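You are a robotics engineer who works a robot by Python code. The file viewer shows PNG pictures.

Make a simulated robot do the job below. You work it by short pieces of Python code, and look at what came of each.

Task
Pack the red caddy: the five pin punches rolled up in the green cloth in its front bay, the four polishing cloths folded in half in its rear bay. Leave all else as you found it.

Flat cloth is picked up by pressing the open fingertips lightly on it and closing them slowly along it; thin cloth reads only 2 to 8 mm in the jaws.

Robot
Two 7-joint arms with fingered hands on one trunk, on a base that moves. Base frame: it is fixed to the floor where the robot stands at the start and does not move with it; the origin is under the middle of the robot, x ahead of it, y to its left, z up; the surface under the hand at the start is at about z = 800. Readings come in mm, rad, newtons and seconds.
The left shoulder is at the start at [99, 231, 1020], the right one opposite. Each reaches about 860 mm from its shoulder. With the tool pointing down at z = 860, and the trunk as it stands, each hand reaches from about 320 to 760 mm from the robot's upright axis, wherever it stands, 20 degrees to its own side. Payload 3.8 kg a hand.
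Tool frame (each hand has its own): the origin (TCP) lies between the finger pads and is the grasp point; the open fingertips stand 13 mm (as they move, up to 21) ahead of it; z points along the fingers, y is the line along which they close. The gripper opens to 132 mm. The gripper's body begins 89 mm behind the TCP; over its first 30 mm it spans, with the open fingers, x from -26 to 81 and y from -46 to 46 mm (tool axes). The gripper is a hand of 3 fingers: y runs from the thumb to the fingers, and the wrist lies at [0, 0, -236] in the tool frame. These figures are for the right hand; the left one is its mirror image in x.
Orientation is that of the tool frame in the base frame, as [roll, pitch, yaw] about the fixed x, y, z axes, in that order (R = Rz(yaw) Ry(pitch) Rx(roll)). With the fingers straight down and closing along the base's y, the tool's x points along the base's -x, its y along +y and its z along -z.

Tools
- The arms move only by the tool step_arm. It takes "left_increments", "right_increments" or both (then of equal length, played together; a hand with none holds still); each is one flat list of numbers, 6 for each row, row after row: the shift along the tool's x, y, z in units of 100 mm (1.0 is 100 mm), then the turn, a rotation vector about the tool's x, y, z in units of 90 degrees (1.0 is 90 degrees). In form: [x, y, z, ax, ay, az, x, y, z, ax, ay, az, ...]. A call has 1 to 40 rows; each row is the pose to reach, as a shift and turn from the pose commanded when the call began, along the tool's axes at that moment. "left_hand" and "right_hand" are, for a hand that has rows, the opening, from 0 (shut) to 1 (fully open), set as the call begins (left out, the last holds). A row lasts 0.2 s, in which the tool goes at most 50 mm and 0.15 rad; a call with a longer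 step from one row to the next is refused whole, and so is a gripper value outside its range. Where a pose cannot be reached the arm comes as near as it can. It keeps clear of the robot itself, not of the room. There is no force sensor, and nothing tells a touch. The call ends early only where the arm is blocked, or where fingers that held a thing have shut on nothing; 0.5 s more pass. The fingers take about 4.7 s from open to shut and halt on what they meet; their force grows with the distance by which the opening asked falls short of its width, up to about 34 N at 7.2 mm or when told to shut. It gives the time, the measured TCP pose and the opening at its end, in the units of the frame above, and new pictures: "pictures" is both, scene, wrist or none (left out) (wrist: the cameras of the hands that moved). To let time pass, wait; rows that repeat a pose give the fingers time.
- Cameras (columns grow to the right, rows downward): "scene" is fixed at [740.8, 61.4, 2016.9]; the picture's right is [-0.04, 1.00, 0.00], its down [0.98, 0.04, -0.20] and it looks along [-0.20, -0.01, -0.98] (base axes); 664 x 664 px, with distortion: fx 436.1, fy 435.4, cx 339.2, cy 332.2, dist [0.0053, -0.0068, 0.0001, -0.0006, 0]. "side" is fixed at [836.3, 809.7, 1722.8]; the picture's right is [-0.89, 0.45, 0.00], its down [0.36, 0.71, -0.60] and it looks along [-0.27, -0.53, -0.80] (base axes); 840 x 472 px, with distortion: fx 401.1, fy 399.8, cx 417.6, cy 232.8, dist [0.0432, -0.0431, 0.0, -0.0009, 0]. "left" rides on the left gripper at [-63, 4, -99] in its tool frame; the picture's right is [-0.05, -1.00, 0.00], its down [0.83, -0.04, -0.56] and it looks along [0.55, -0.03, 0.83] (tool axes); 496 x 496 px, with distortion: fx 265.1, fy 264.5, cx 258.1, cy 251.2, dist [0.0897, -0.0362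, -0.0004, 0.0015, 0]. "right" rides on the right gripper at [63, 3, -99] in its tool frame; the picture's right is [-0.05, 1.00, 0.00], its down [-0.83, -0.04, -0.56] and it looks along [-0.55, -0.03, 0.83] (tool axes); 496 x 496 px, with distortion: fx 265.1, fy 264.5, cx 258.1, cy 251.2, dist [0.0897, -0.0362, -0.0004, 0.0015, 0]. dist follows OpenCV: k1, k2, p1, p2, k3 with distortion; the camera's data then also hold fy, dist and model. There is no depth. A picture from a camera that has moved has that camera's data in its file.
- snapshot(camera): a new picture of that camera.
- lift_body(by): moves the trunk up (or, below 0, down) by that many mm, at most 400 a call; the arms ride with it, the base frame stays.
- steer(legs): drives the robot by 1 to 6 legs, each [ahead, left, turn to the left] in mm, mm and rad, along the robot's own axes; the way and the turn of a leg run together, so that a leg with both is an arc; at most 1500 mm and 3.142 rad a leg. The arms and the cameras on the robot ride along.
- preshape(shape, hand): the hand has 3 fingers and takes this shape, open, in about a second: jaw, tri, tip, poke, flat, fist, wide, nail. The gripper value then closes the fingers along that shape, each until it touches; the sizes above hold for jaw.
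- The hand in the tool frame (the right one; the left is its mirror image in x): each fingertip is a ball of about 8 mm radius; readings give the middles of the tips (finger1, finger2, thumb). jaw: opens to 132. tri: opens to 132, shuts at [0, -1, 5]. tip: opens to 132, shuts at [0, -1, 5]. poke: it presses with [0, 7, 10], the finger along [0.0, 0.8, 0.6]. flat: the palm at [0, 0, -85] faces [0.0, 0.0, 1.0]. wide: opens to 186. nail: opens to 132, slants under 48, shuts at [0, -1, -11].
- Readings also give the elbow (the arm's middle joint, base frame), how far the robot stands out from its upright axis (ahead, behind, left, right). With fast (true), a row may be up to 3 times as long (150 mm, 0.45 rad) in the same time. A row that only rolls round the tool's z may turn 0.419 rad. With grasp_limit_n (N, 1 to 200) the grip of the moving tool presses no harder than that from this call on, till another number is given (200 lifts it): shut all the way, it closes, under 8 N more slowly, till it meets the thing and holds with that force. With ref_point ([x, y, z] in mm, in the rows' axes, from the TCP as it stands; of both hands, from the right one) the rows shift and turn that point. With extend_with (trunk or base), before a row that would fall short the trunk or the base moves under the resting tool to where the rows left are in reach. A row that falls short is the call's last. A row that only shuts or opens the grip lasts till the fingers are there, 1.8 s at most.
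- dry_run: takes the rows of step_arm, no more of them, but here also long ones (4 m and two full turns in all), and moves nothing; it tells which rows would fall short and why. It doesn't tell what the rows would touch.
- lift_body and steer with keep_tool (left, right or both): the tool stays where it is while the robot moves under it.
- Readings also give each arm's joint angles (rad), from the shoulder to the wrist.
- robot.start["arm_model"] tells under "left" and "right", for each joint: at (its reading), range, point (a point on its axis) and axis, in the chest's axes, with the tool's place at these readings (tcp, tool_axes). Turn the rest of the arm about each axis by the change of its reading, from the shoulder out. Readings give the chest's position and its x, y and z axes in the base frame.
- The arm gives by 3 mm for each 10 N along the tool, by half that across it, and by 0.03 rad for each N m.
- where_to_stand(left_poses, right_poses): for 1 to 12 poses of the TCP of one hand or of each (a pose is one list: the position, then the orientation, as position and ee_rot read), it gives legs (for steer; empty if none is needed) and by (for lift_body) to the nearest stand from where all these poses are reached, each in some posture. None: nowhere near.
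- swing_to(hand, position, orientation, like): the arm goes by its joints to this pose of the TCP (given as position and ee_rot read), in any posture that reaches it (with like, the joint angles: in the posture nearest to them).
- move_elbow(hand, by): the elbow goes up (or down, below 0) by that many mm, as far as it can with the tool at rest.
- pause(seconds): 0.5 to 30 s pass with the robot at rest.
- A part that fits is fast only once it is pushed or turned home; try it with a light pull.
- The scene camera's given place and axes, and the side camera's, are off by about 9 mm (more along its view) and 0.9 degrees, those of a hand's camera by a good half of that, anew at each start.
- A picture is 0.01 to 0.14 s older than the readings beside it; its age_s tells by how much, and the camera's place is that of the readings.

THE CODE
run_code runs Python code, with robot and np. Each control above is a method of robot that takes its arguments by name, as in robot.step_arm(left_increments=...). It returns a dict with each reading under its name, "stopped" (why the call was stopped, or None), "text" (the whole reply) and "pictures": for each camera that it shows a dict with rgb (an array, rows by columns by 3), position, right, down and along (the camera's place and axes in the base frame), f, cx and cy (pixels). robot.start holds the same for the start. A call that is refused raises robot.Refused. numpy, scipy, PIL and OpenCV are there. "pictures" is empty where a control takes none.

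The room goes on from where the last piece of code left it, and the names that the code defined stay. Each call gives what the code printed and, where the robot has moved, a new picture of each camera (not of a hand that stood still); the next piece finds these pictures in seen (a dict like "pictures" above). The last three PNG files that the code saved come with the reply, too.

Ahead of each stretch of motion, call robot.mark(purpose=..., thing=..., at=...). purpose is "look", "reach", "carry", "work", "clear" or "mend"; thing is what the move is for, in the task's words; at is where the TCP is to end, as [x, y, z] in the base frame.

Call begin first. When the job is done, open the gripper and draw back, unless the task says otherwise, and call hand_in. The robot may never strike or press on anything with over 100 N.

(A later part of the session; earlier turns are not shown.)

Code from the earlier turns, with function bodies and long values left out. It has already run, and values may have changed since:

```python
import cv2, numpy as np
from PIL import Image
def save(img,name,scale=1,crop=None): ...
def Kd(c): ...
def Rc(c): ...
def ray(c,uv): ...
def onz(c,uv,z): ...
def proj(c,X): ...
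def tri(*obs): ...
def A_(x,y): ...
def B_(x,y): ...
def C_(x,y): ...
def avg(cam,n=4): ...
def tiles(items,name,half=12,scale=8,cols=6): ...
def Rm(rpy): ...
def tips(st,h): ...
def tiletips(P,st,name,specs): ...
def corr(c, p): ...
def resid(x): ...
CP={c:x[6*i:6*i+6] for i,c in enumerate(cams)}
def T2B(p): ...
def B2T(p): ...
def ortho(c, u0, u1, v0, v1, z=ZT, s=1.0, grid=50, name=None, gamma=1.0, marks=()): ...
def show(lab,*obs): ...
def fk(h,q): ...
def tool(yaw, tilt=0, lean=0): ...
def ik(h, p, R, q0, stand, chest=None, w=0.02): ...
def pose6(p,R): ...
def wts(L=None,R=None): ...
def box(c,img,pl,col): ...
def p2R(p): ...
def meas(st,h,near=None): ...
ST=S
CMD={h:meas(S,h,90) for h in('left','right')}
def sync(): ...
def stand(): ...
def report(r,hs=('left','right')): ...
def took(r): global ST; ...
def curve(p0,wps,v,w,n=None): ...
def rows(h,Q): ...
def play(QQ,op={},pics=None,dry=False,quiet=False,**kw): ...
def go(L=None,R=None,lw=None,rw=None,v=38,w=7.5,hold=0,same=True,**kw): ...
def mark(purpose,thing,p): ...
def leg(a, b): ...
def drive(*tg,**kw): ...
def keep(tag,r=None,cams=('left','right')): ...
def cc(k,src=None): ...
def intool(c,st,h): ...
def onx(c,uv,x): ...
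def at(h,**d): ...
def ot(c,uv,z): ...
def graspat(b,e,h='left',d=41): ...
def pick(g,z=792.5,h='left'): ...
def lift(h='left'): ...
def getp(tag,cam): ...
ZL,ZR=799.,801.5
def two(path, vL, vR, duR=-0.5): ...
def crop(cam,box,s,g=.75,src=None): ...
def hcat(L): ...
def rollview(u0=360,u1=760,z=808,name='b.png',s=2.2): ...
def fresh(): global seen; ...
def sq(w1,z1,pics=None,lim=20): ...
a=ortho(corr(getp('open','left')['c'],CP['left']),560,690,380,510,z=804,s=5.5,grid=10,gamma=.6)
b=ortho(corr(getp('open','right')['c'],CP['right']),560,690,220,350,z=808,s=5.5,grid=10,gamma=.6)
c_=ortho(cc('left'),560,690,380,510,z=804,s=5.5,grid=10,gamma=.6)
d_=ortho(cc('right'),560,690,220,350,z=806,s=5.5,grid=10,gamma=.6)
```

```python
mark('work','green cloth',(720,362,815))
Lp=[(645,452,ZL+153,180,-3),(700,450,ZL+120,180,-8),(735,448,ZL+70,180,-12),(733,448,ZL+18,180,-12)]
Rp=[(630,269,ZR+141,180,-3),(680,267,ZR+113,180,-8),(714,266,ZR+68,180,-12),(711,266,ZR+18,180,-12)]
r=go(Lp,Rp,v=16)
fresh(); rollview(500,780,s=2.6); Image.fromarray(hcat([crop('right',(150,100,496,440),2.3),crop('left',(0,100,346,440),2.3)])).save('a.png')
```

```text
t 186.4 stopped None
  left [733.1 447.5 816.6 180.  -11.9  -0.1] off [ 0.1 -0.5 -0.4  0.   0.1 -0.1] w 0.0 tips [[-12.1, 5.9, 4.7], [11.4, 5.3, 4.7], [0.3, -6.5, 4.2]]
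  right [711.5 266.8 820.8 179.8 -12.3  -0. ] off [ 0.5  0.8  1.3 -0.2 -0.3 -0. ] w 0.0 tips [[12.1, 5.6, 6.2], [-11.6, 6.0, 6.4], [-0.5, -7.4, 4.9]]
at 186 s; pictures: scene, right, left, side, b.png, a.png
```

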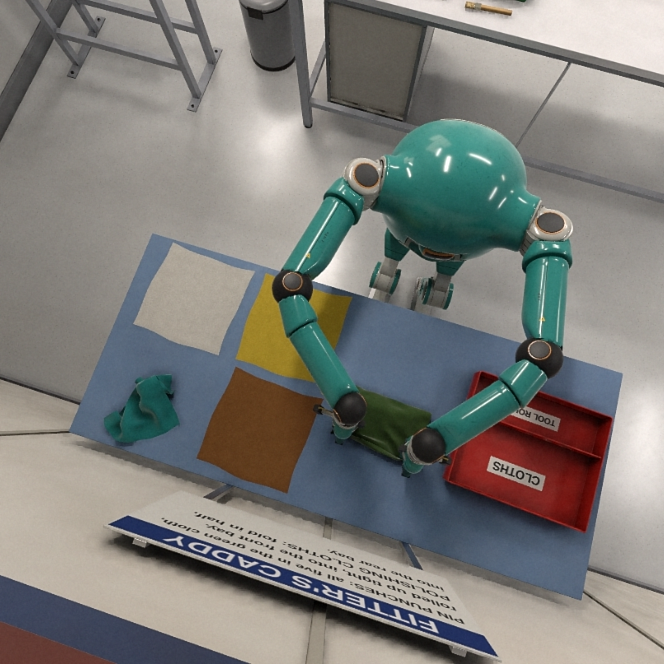

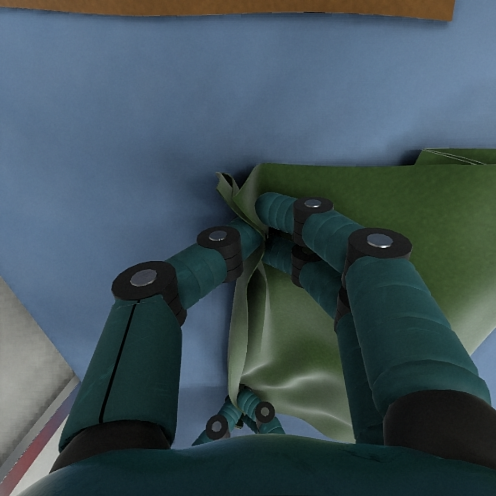

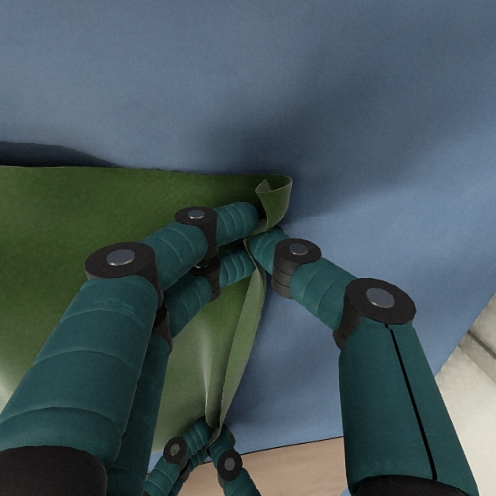

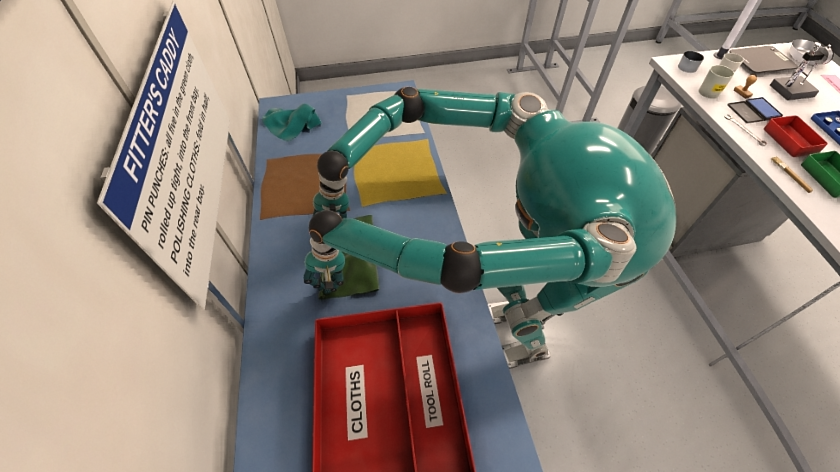

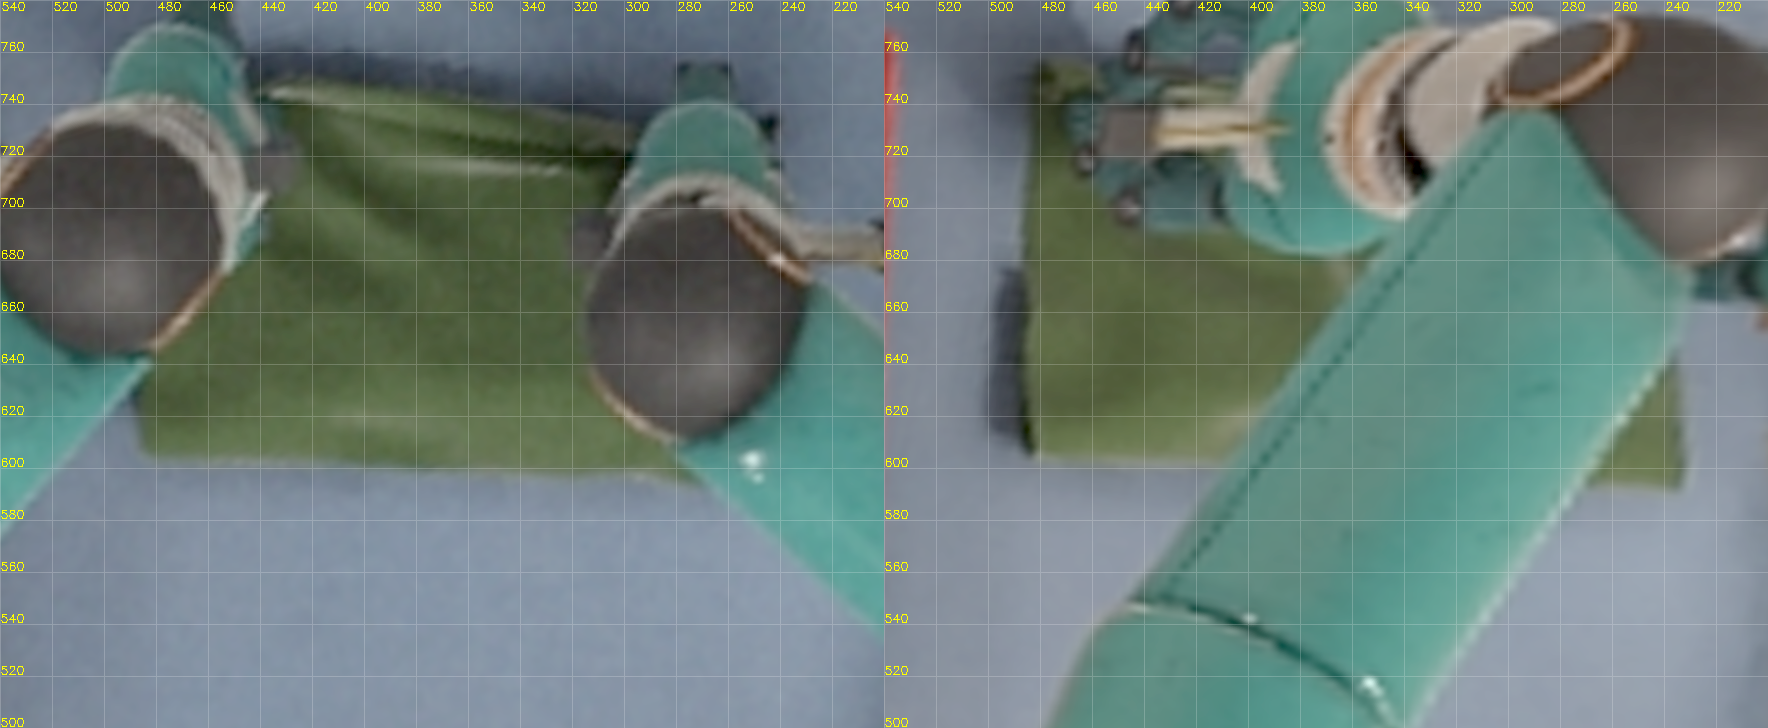

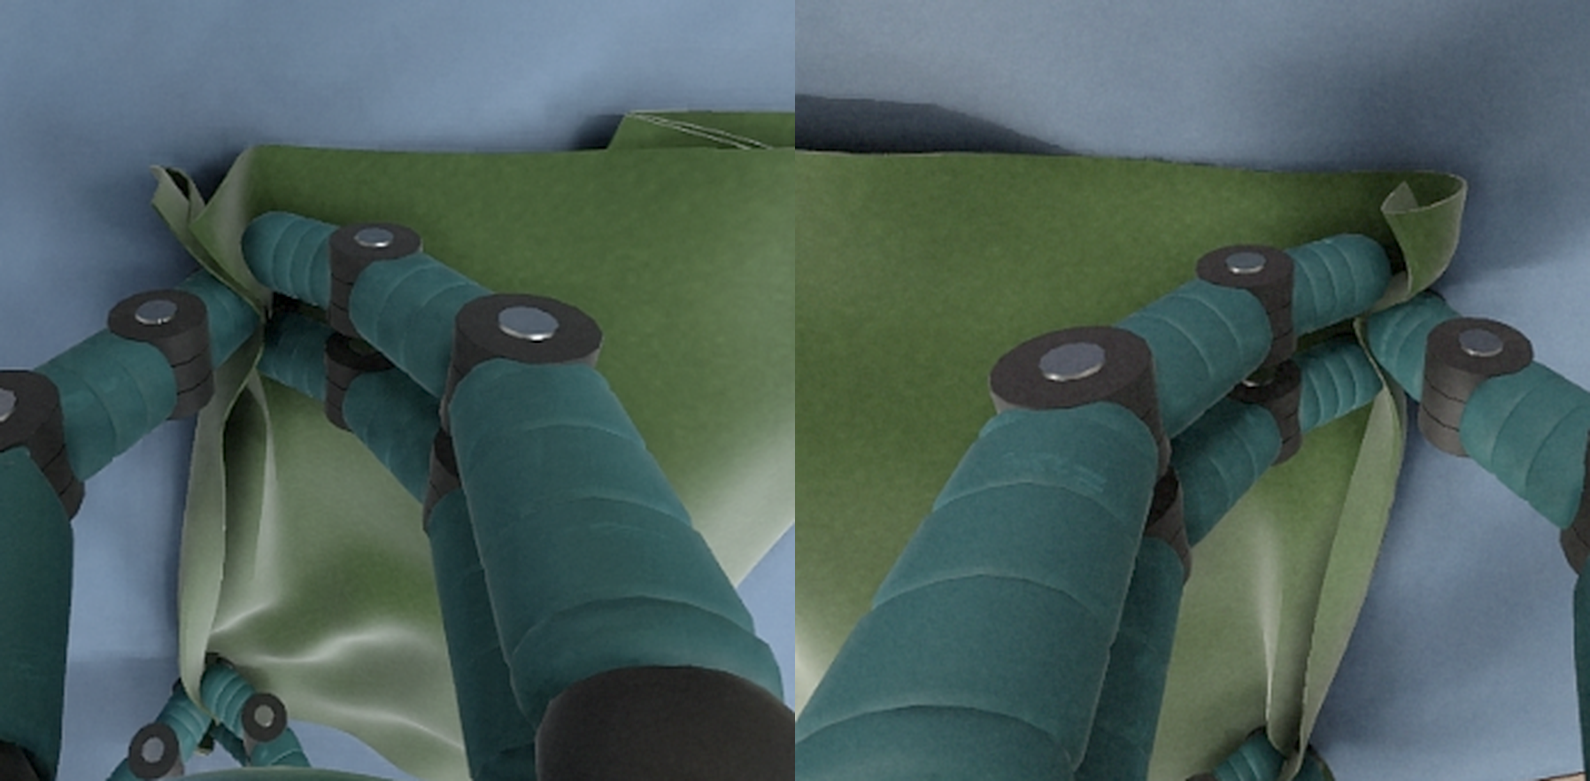

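```python
mark('clear','green cloth',(735,448,850))
r=play({h:np.array([at(h,dz=z) for z in(0,1,3,8)]) for h in CMD},{'left':30,'right':30},quiet=True)
mark('reach','green cloth',(640,460,813))
r=go([(728,451,858,180,-10),(645,462,858,180,0)],[(706,263,860,180,-10),(632,256,860,180,0)],v=18)
fresh(); rollview(500,780,s=2.6)
a=ortho(cc('left'),570,770,400,530,z=803,s=5,grid=10,gamma=.6,marks=[CMD['left']]); b=ortho(cc('right'),570,770,215,345,z=805,s=5,grid=10,gamma=.6,marks=[CMD['right']])
Image.fromarray(np.hstack([a,b])).save('a.png')
```

```text
t 190.6 stopped None
  left [646.1 462.  857.1 179.9  -0.1  -0.1] off [ 1.1  0.  -0.9 -0.1 -0.1 -0.1] w 31.0 tips [[-11.4, 23.1, 5.2], [11.9, 23.0, 5.2], [-0.6, -24.1, 4.5]]
  right [632.1 256.1 859.8 179.9  -0.    0.2] off [ 0.1  0.1 -0.2 -0.1 -0.   0.2] w 31.0 tips [[12.1, 23.3, 5.6], [-12.2, 23.0, 4.9], [0.4, -23.8, 4.1]]
at 191 s; pictures: scene, right, left, side, b.png, a.png
```

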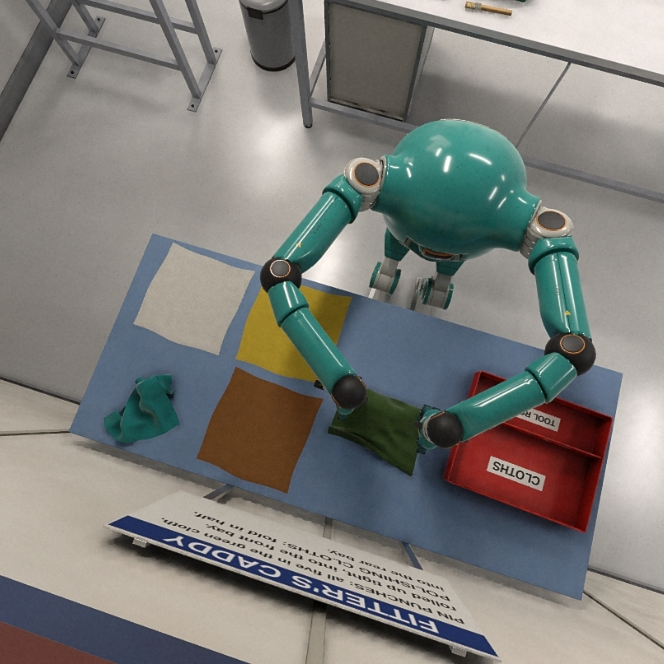

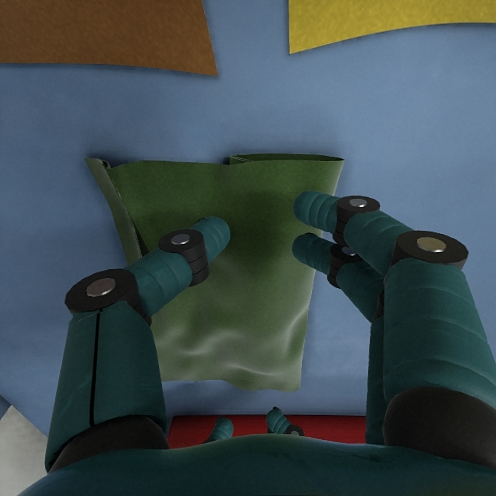

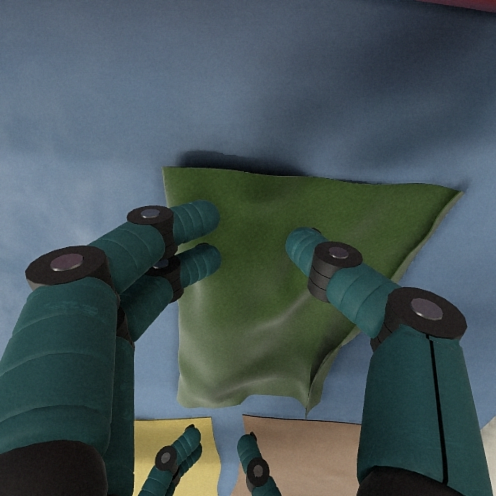

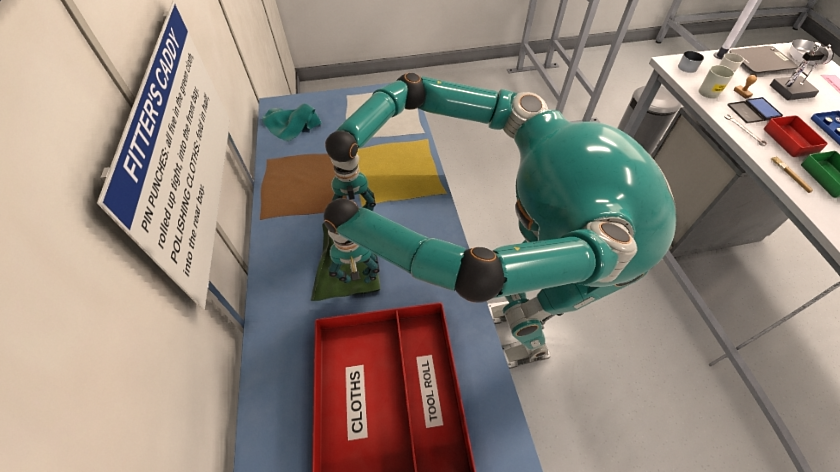

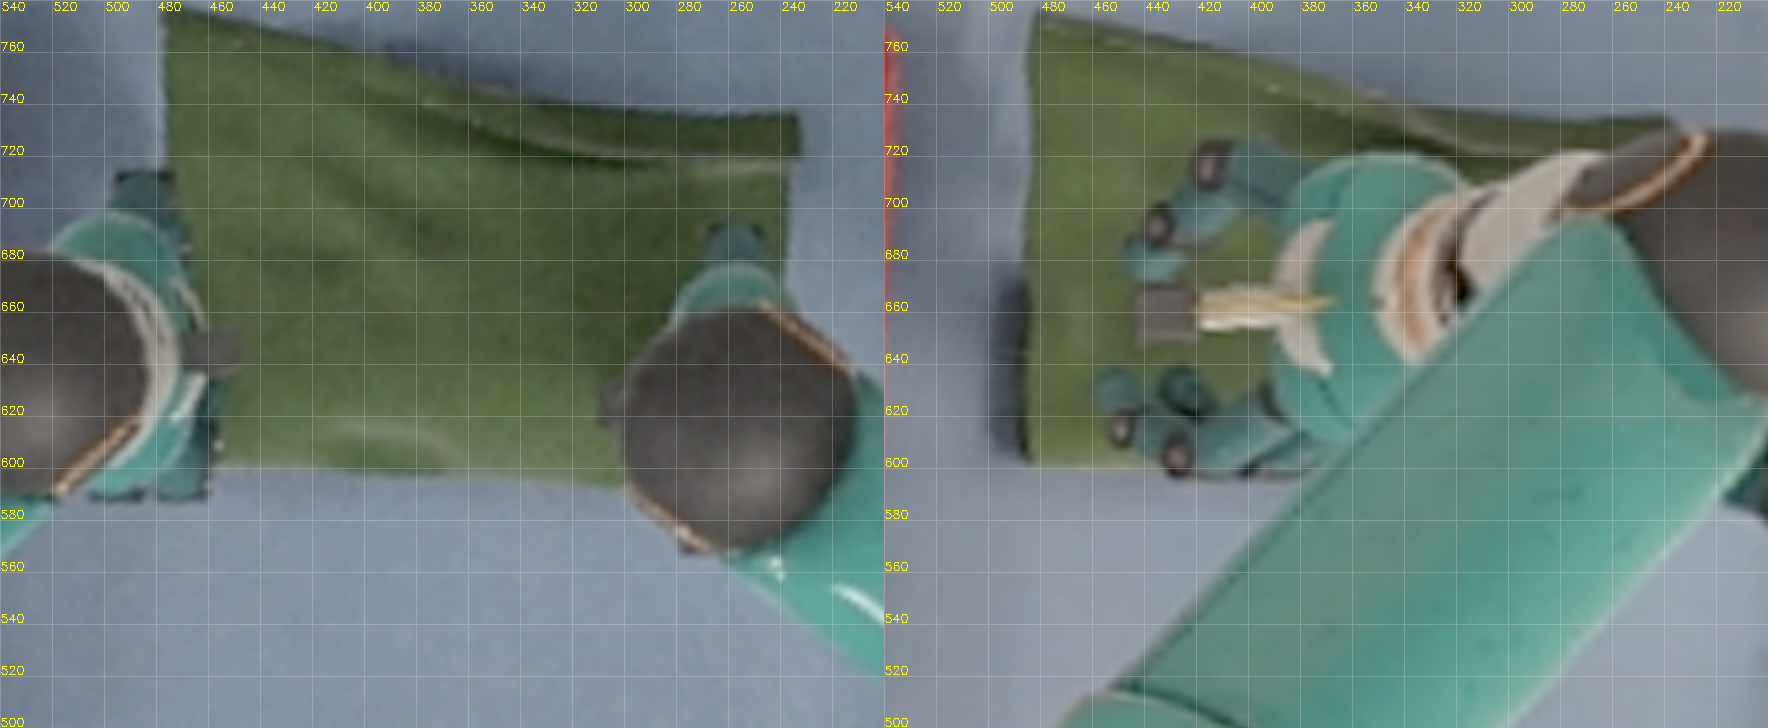

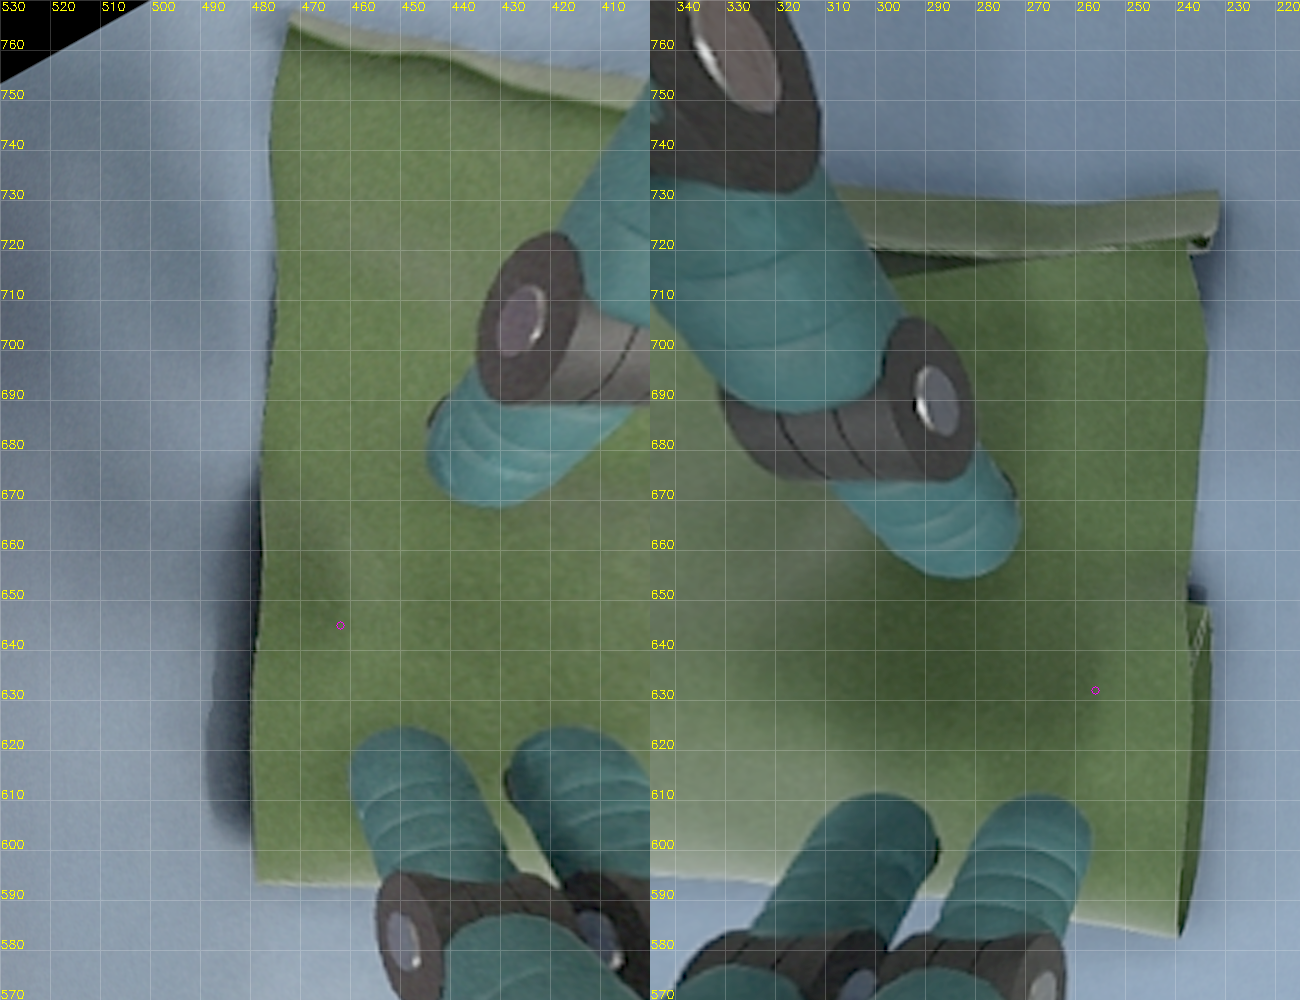

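```python
fresh()
print(CMD, stand())
import inspect
rollview(540,800)
save(hcat([seen['left']['rgb'],seen['right']['rgb']]),'a.png')
```

```text
{'left': array([645., 462., 858., 180.,   0.,   0.]), 'right': array([632., 256., 860., 180.,   0.,   0.])} (np.float64(24.37797980937979), np.float64(368.9531191092081), np.float64(-0.10685008452464592))
at 191 s; pictures: b.png, a.png
```

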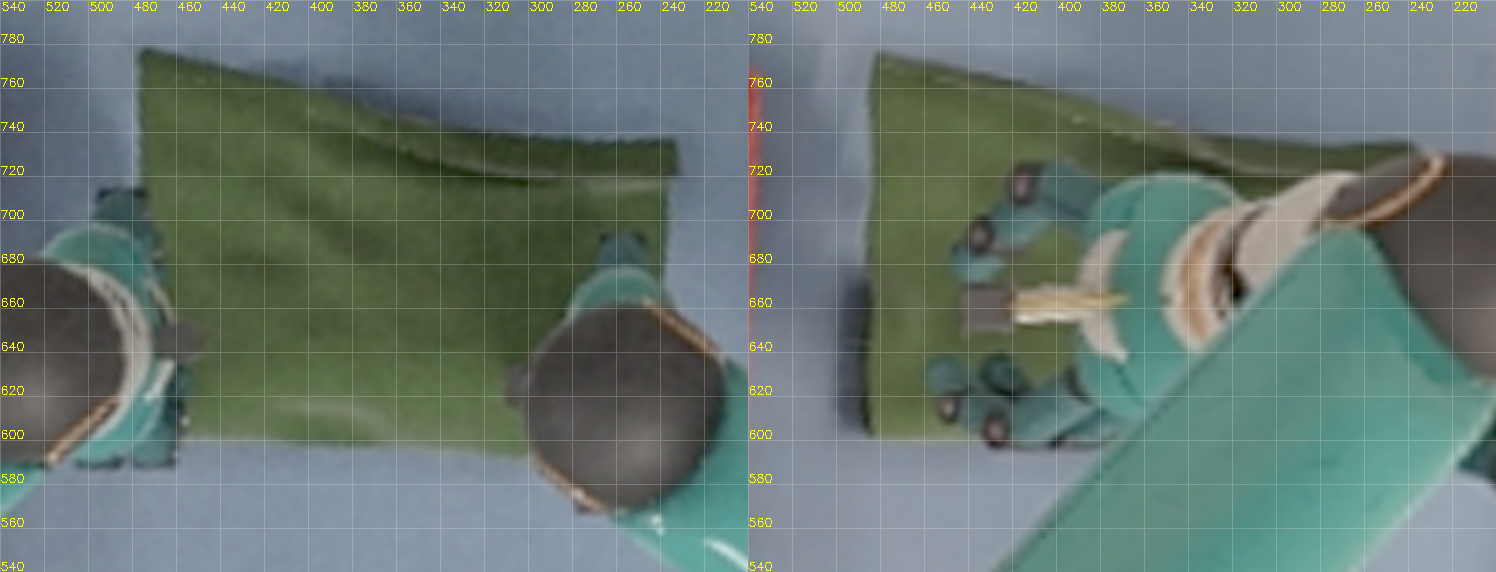

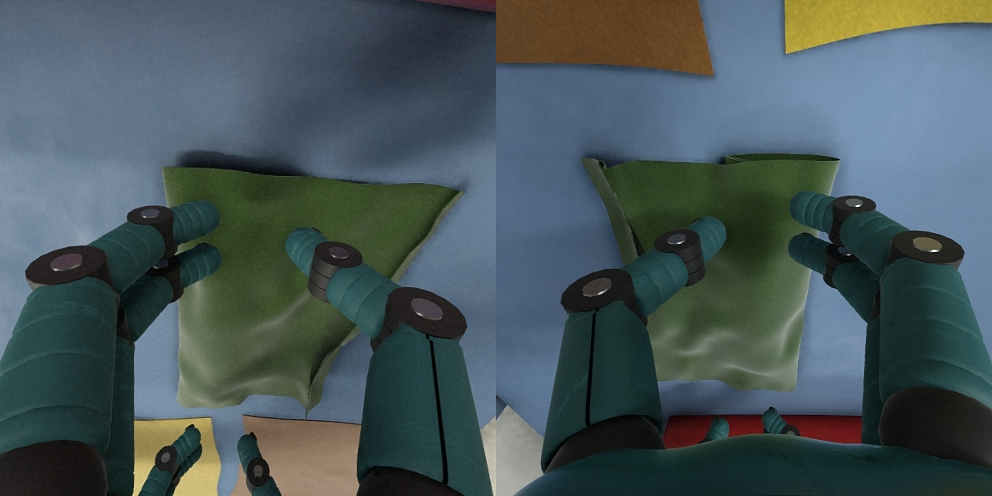

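```python
a=ortho(cc('left'),560,720,400,510,z=806,s=5,grid=10,gamma=.6)
b=ortho(cc('right'),560,720,210,320,z=806,s=5,grid=10,gamma=.6)
Image.fromarray(hcat([a,b])).save('a.png')
save(hcat([crop('left',(140,120,400,260),3),crop('right',(130,120,390,260),3)]),'c.png')
print(ST['text'])
```

```text
time: 190.6
left_position: [746.8, 270.6, 857.1]
left_ee_rot: [-3.14, -0.002, -1.845]
left_width: 31.0
left_shape: jaw
left_fingertips: [[-11.4, 23.1, 5.2], [11.9, 23.0, 5.2], [-0.6, -24.1, 4.5]]
left_joint angles: [2.433, 0.815, -1.773, 1.215, -1.126, 1.435, 0.833]
left_elbow: [589.9, 525.0, 1121.0]
right_position: [677.8, 76.1, 859.8]
right_ee_rot: [-3.141, 0.004, -1.846]
right_width: 31.0
right_shape: jaw
right_fingertips: [[12.1, 23.3, 5.6], [-12.2, 23.0, 4.9], [0.4, -23.8, 4.1]]
right_joint angles: [2.201, 0.897, -1.346, 1.323, 1.735, -1.648, -2.218]
right_elbow: [424.1, -79.9, 1068.0]
left joints allow a turn about the tool's z of: [3.84, -2.269]
right joints allow a turn about the tool's z of: [5.236, -0.698]
trunk travel left (down, up): [-303.0, 179.0]
robot x, y, heading: [123.0, 348.7, -0.275]
stands out: [690.0, 290.0, 380.0, 400.0]
chest position: [176.8, 334.8, 1004.0]
chest axes: [[0.8129, -0.229, -0.5356], [0.2711, 0.9625, 0.0], [0.5155, -0.1452, 0.8445]]
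at 191 s; pictures: a.png, c.png
```

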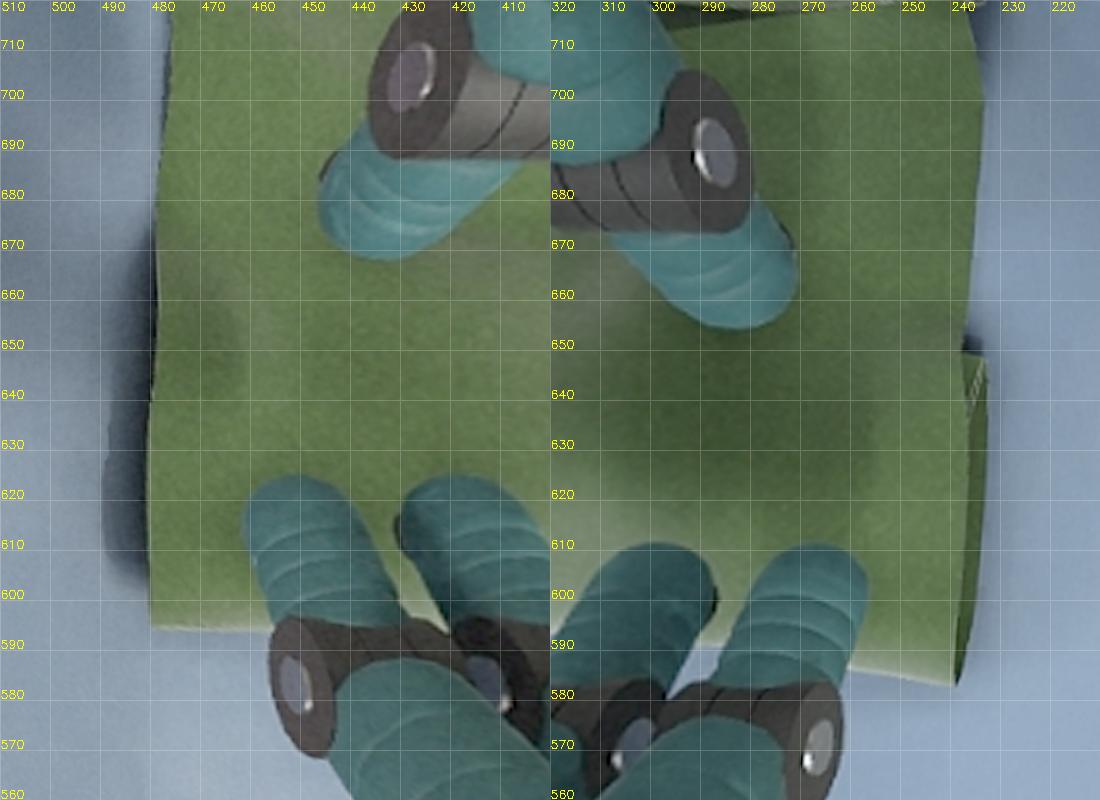

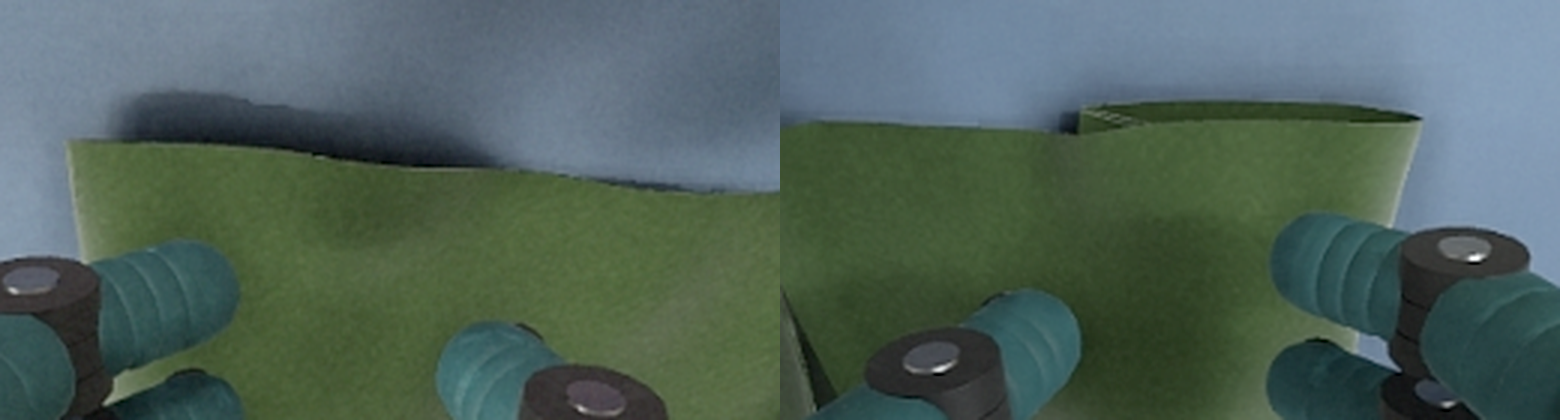

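```python
mark('reach','green cloth roll with the pin punches',(636,357,812))
r=go(L=[(642,460,830,180),(642,460,812,180)],R=[(630,253.5,832,190),(630,253.5,813.5,190)],lw=38,rw=36,v=14,hold=1,pics='wrist')
fresh()
save(hcat([crop('left',(120,120,400,330),2.7),crop('right',(110,120,390,330),2.7)]),'c.png')
```

```text
t 192.2 stopped None
  left [642.4 459.7 813.1 180.1  -0.   -0.2] off [ 0.4 -0.3  1.1  0.1 -0.  -0.2] w 38.8 tips [[-12.0, 26.5, 5.2], [11.8, 26.6, 4.9], [0.7, -28.4, 4.2]]
  right [629.9 253.4 814.9 190.1   0.1   0.1] off [-0.1 -0.1  1.4  0.1  0.1  0.1] w 36.6 tips [[11.8, 25.2, 4.3], [-12.3, 25.2, 4.3], [-0.2, -26.8, 4.2]]
at 192 s; pictures: scene, right, left, side, c.png
```

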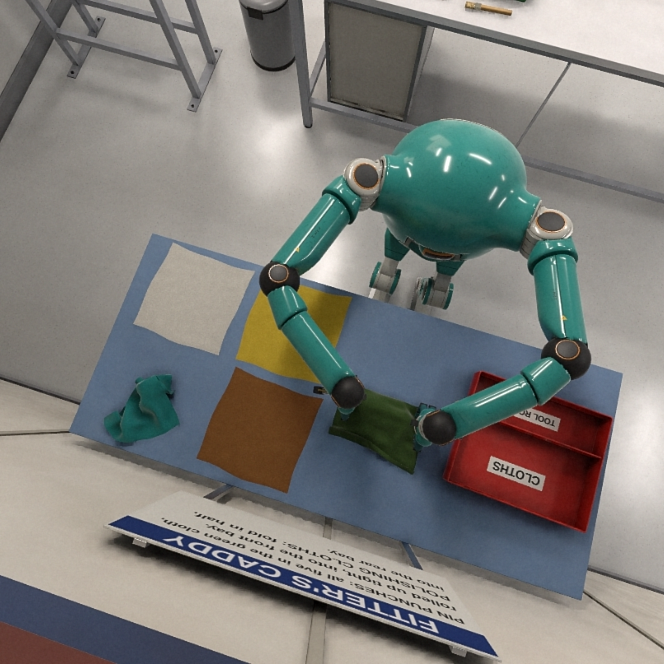

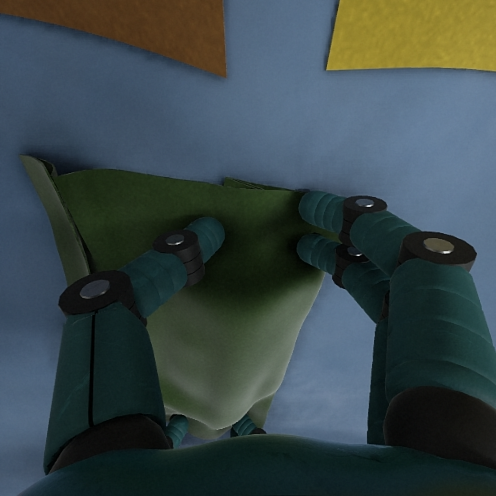

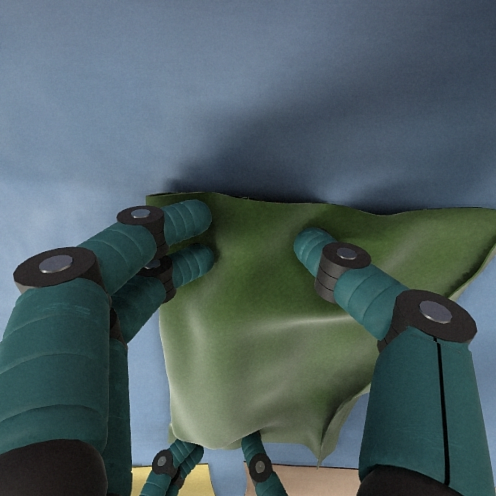

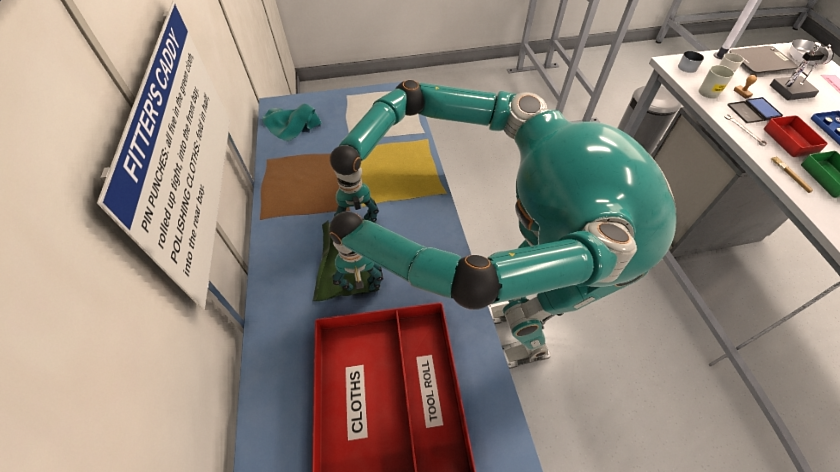

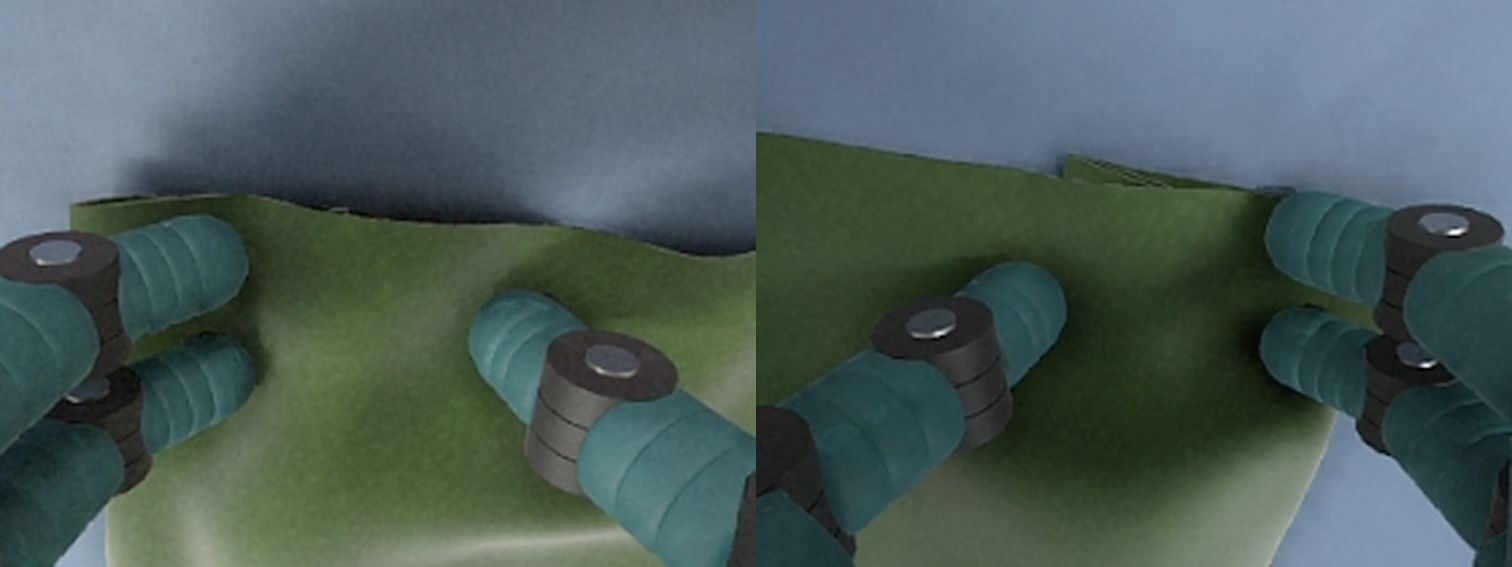

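```python
mark('reach','green cloth roll with the pin punches',(636,357,812))
r=play({'left':np.array([at('left',z=811.2)]*7),'right':np.array([at('right',z=812.8)]*7)},{'left':0,'right':0},grasp_limit_n=28,pics='wrist')
fresh()
save(hcat([crop('left',(120,120,400,330),2.7),crop('right',(110,120,390,330),2.7)]),'c.png')
```

```text
t 196.1 stopped None
  left [642.8 459.1 813.7 179.9  -0.2  -0.2] off [ 0.8 -0.9  2.5 -0.1 -0.2 -0.2] w 2.2 tips [[-12.1, 8.8, 5.3], [11.9, 9.1, 3.5], [0.6, -8.8, 3.7]]
  right [629.4 253.9 815.4 190.3   0.    0.1] off [-0.6  0.4  2.6  0.3  0.   0.1] w 0.0 tips [[11.8, 3.4, 5.6], [-12.9, 2.4, 4.6], [0.5, -9.6, 3.4]]
at 196 s; pictures: scene, right, left, side, c.png
```

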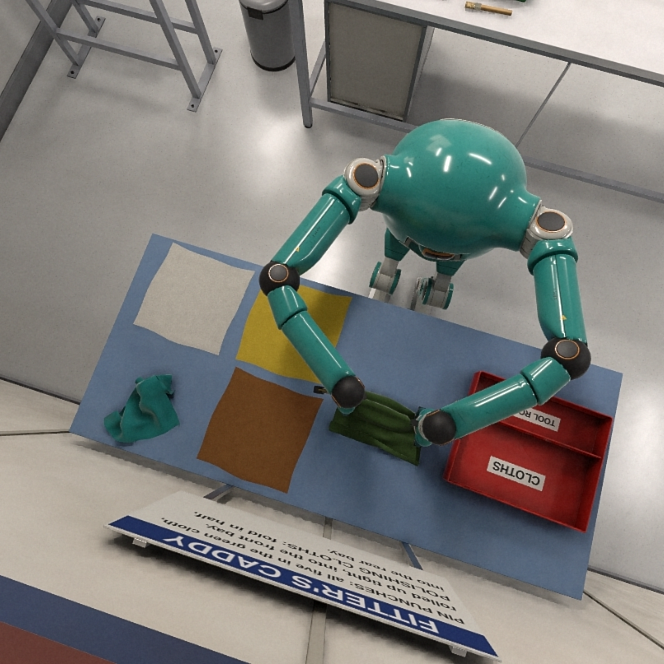

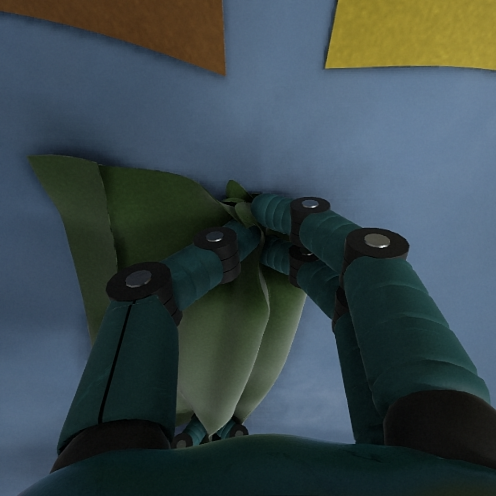

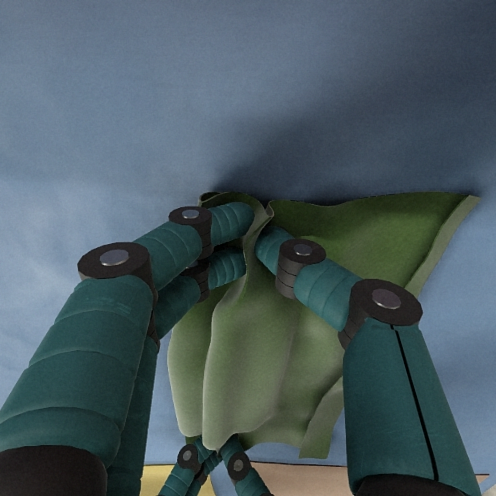

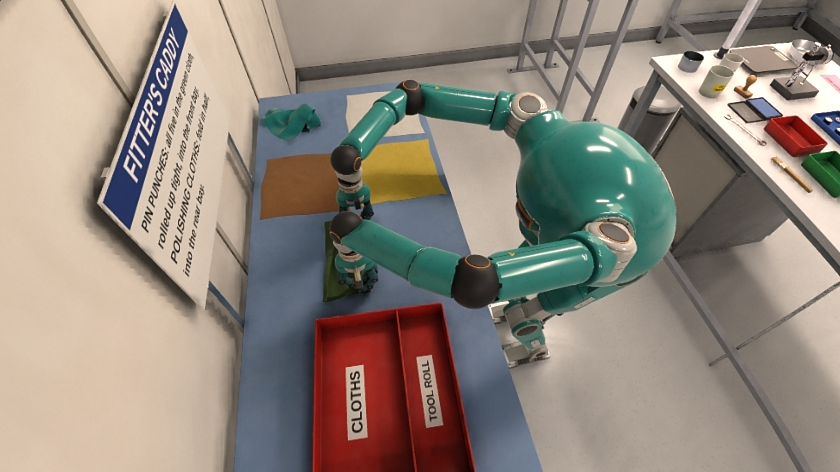

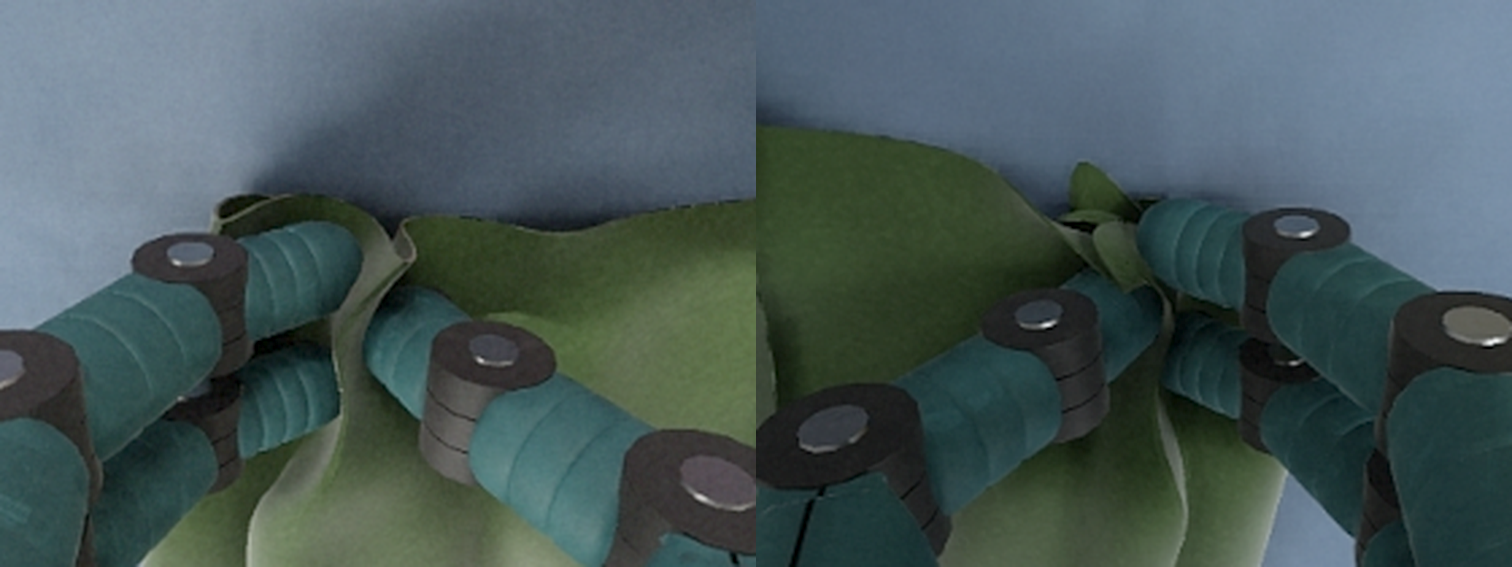

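```python
mark('carry','green cloth roll with the pin punches',(632,357,862))
r=go(L=[(638,458,862,180)],R=[(630,255,863.5,188)],v=10,pics='wrist')
fresh()
save(hcat([crop('left',(100,120,420,496),2.2),crop('right',(80,120,400,496),2.2)]),'c.png')
save(hcat([crop('side',(290,180,420,320),5),crop('scene',(310,360,470,490),5)]),'a.png')
```

```text
t 198.4 stopped None
  left [639.1 458.  861.2 179.9   0.   -0.2] off [ 1.1 -0.  -0.8 -0.1  0.  -0.2] w 1.9 tips [[-12.1, 8.8, 5.3], [12.0, 8.2, 4.3], [0.6, -8.8, 3.7]]
  right [630.5 255.6 863.1 188.1  -0.2   0.3] off [ 0.5  0.6 -0.4  0.1 -0.2  0.3] w 0.0 tips [[11.8, 3.4, 5.6], [-12.9, 2.4, 4.6], [0.1, -7.9, 3.9]]
at 199 s; pictures: scene, right, left, side, c.png, a.png
```

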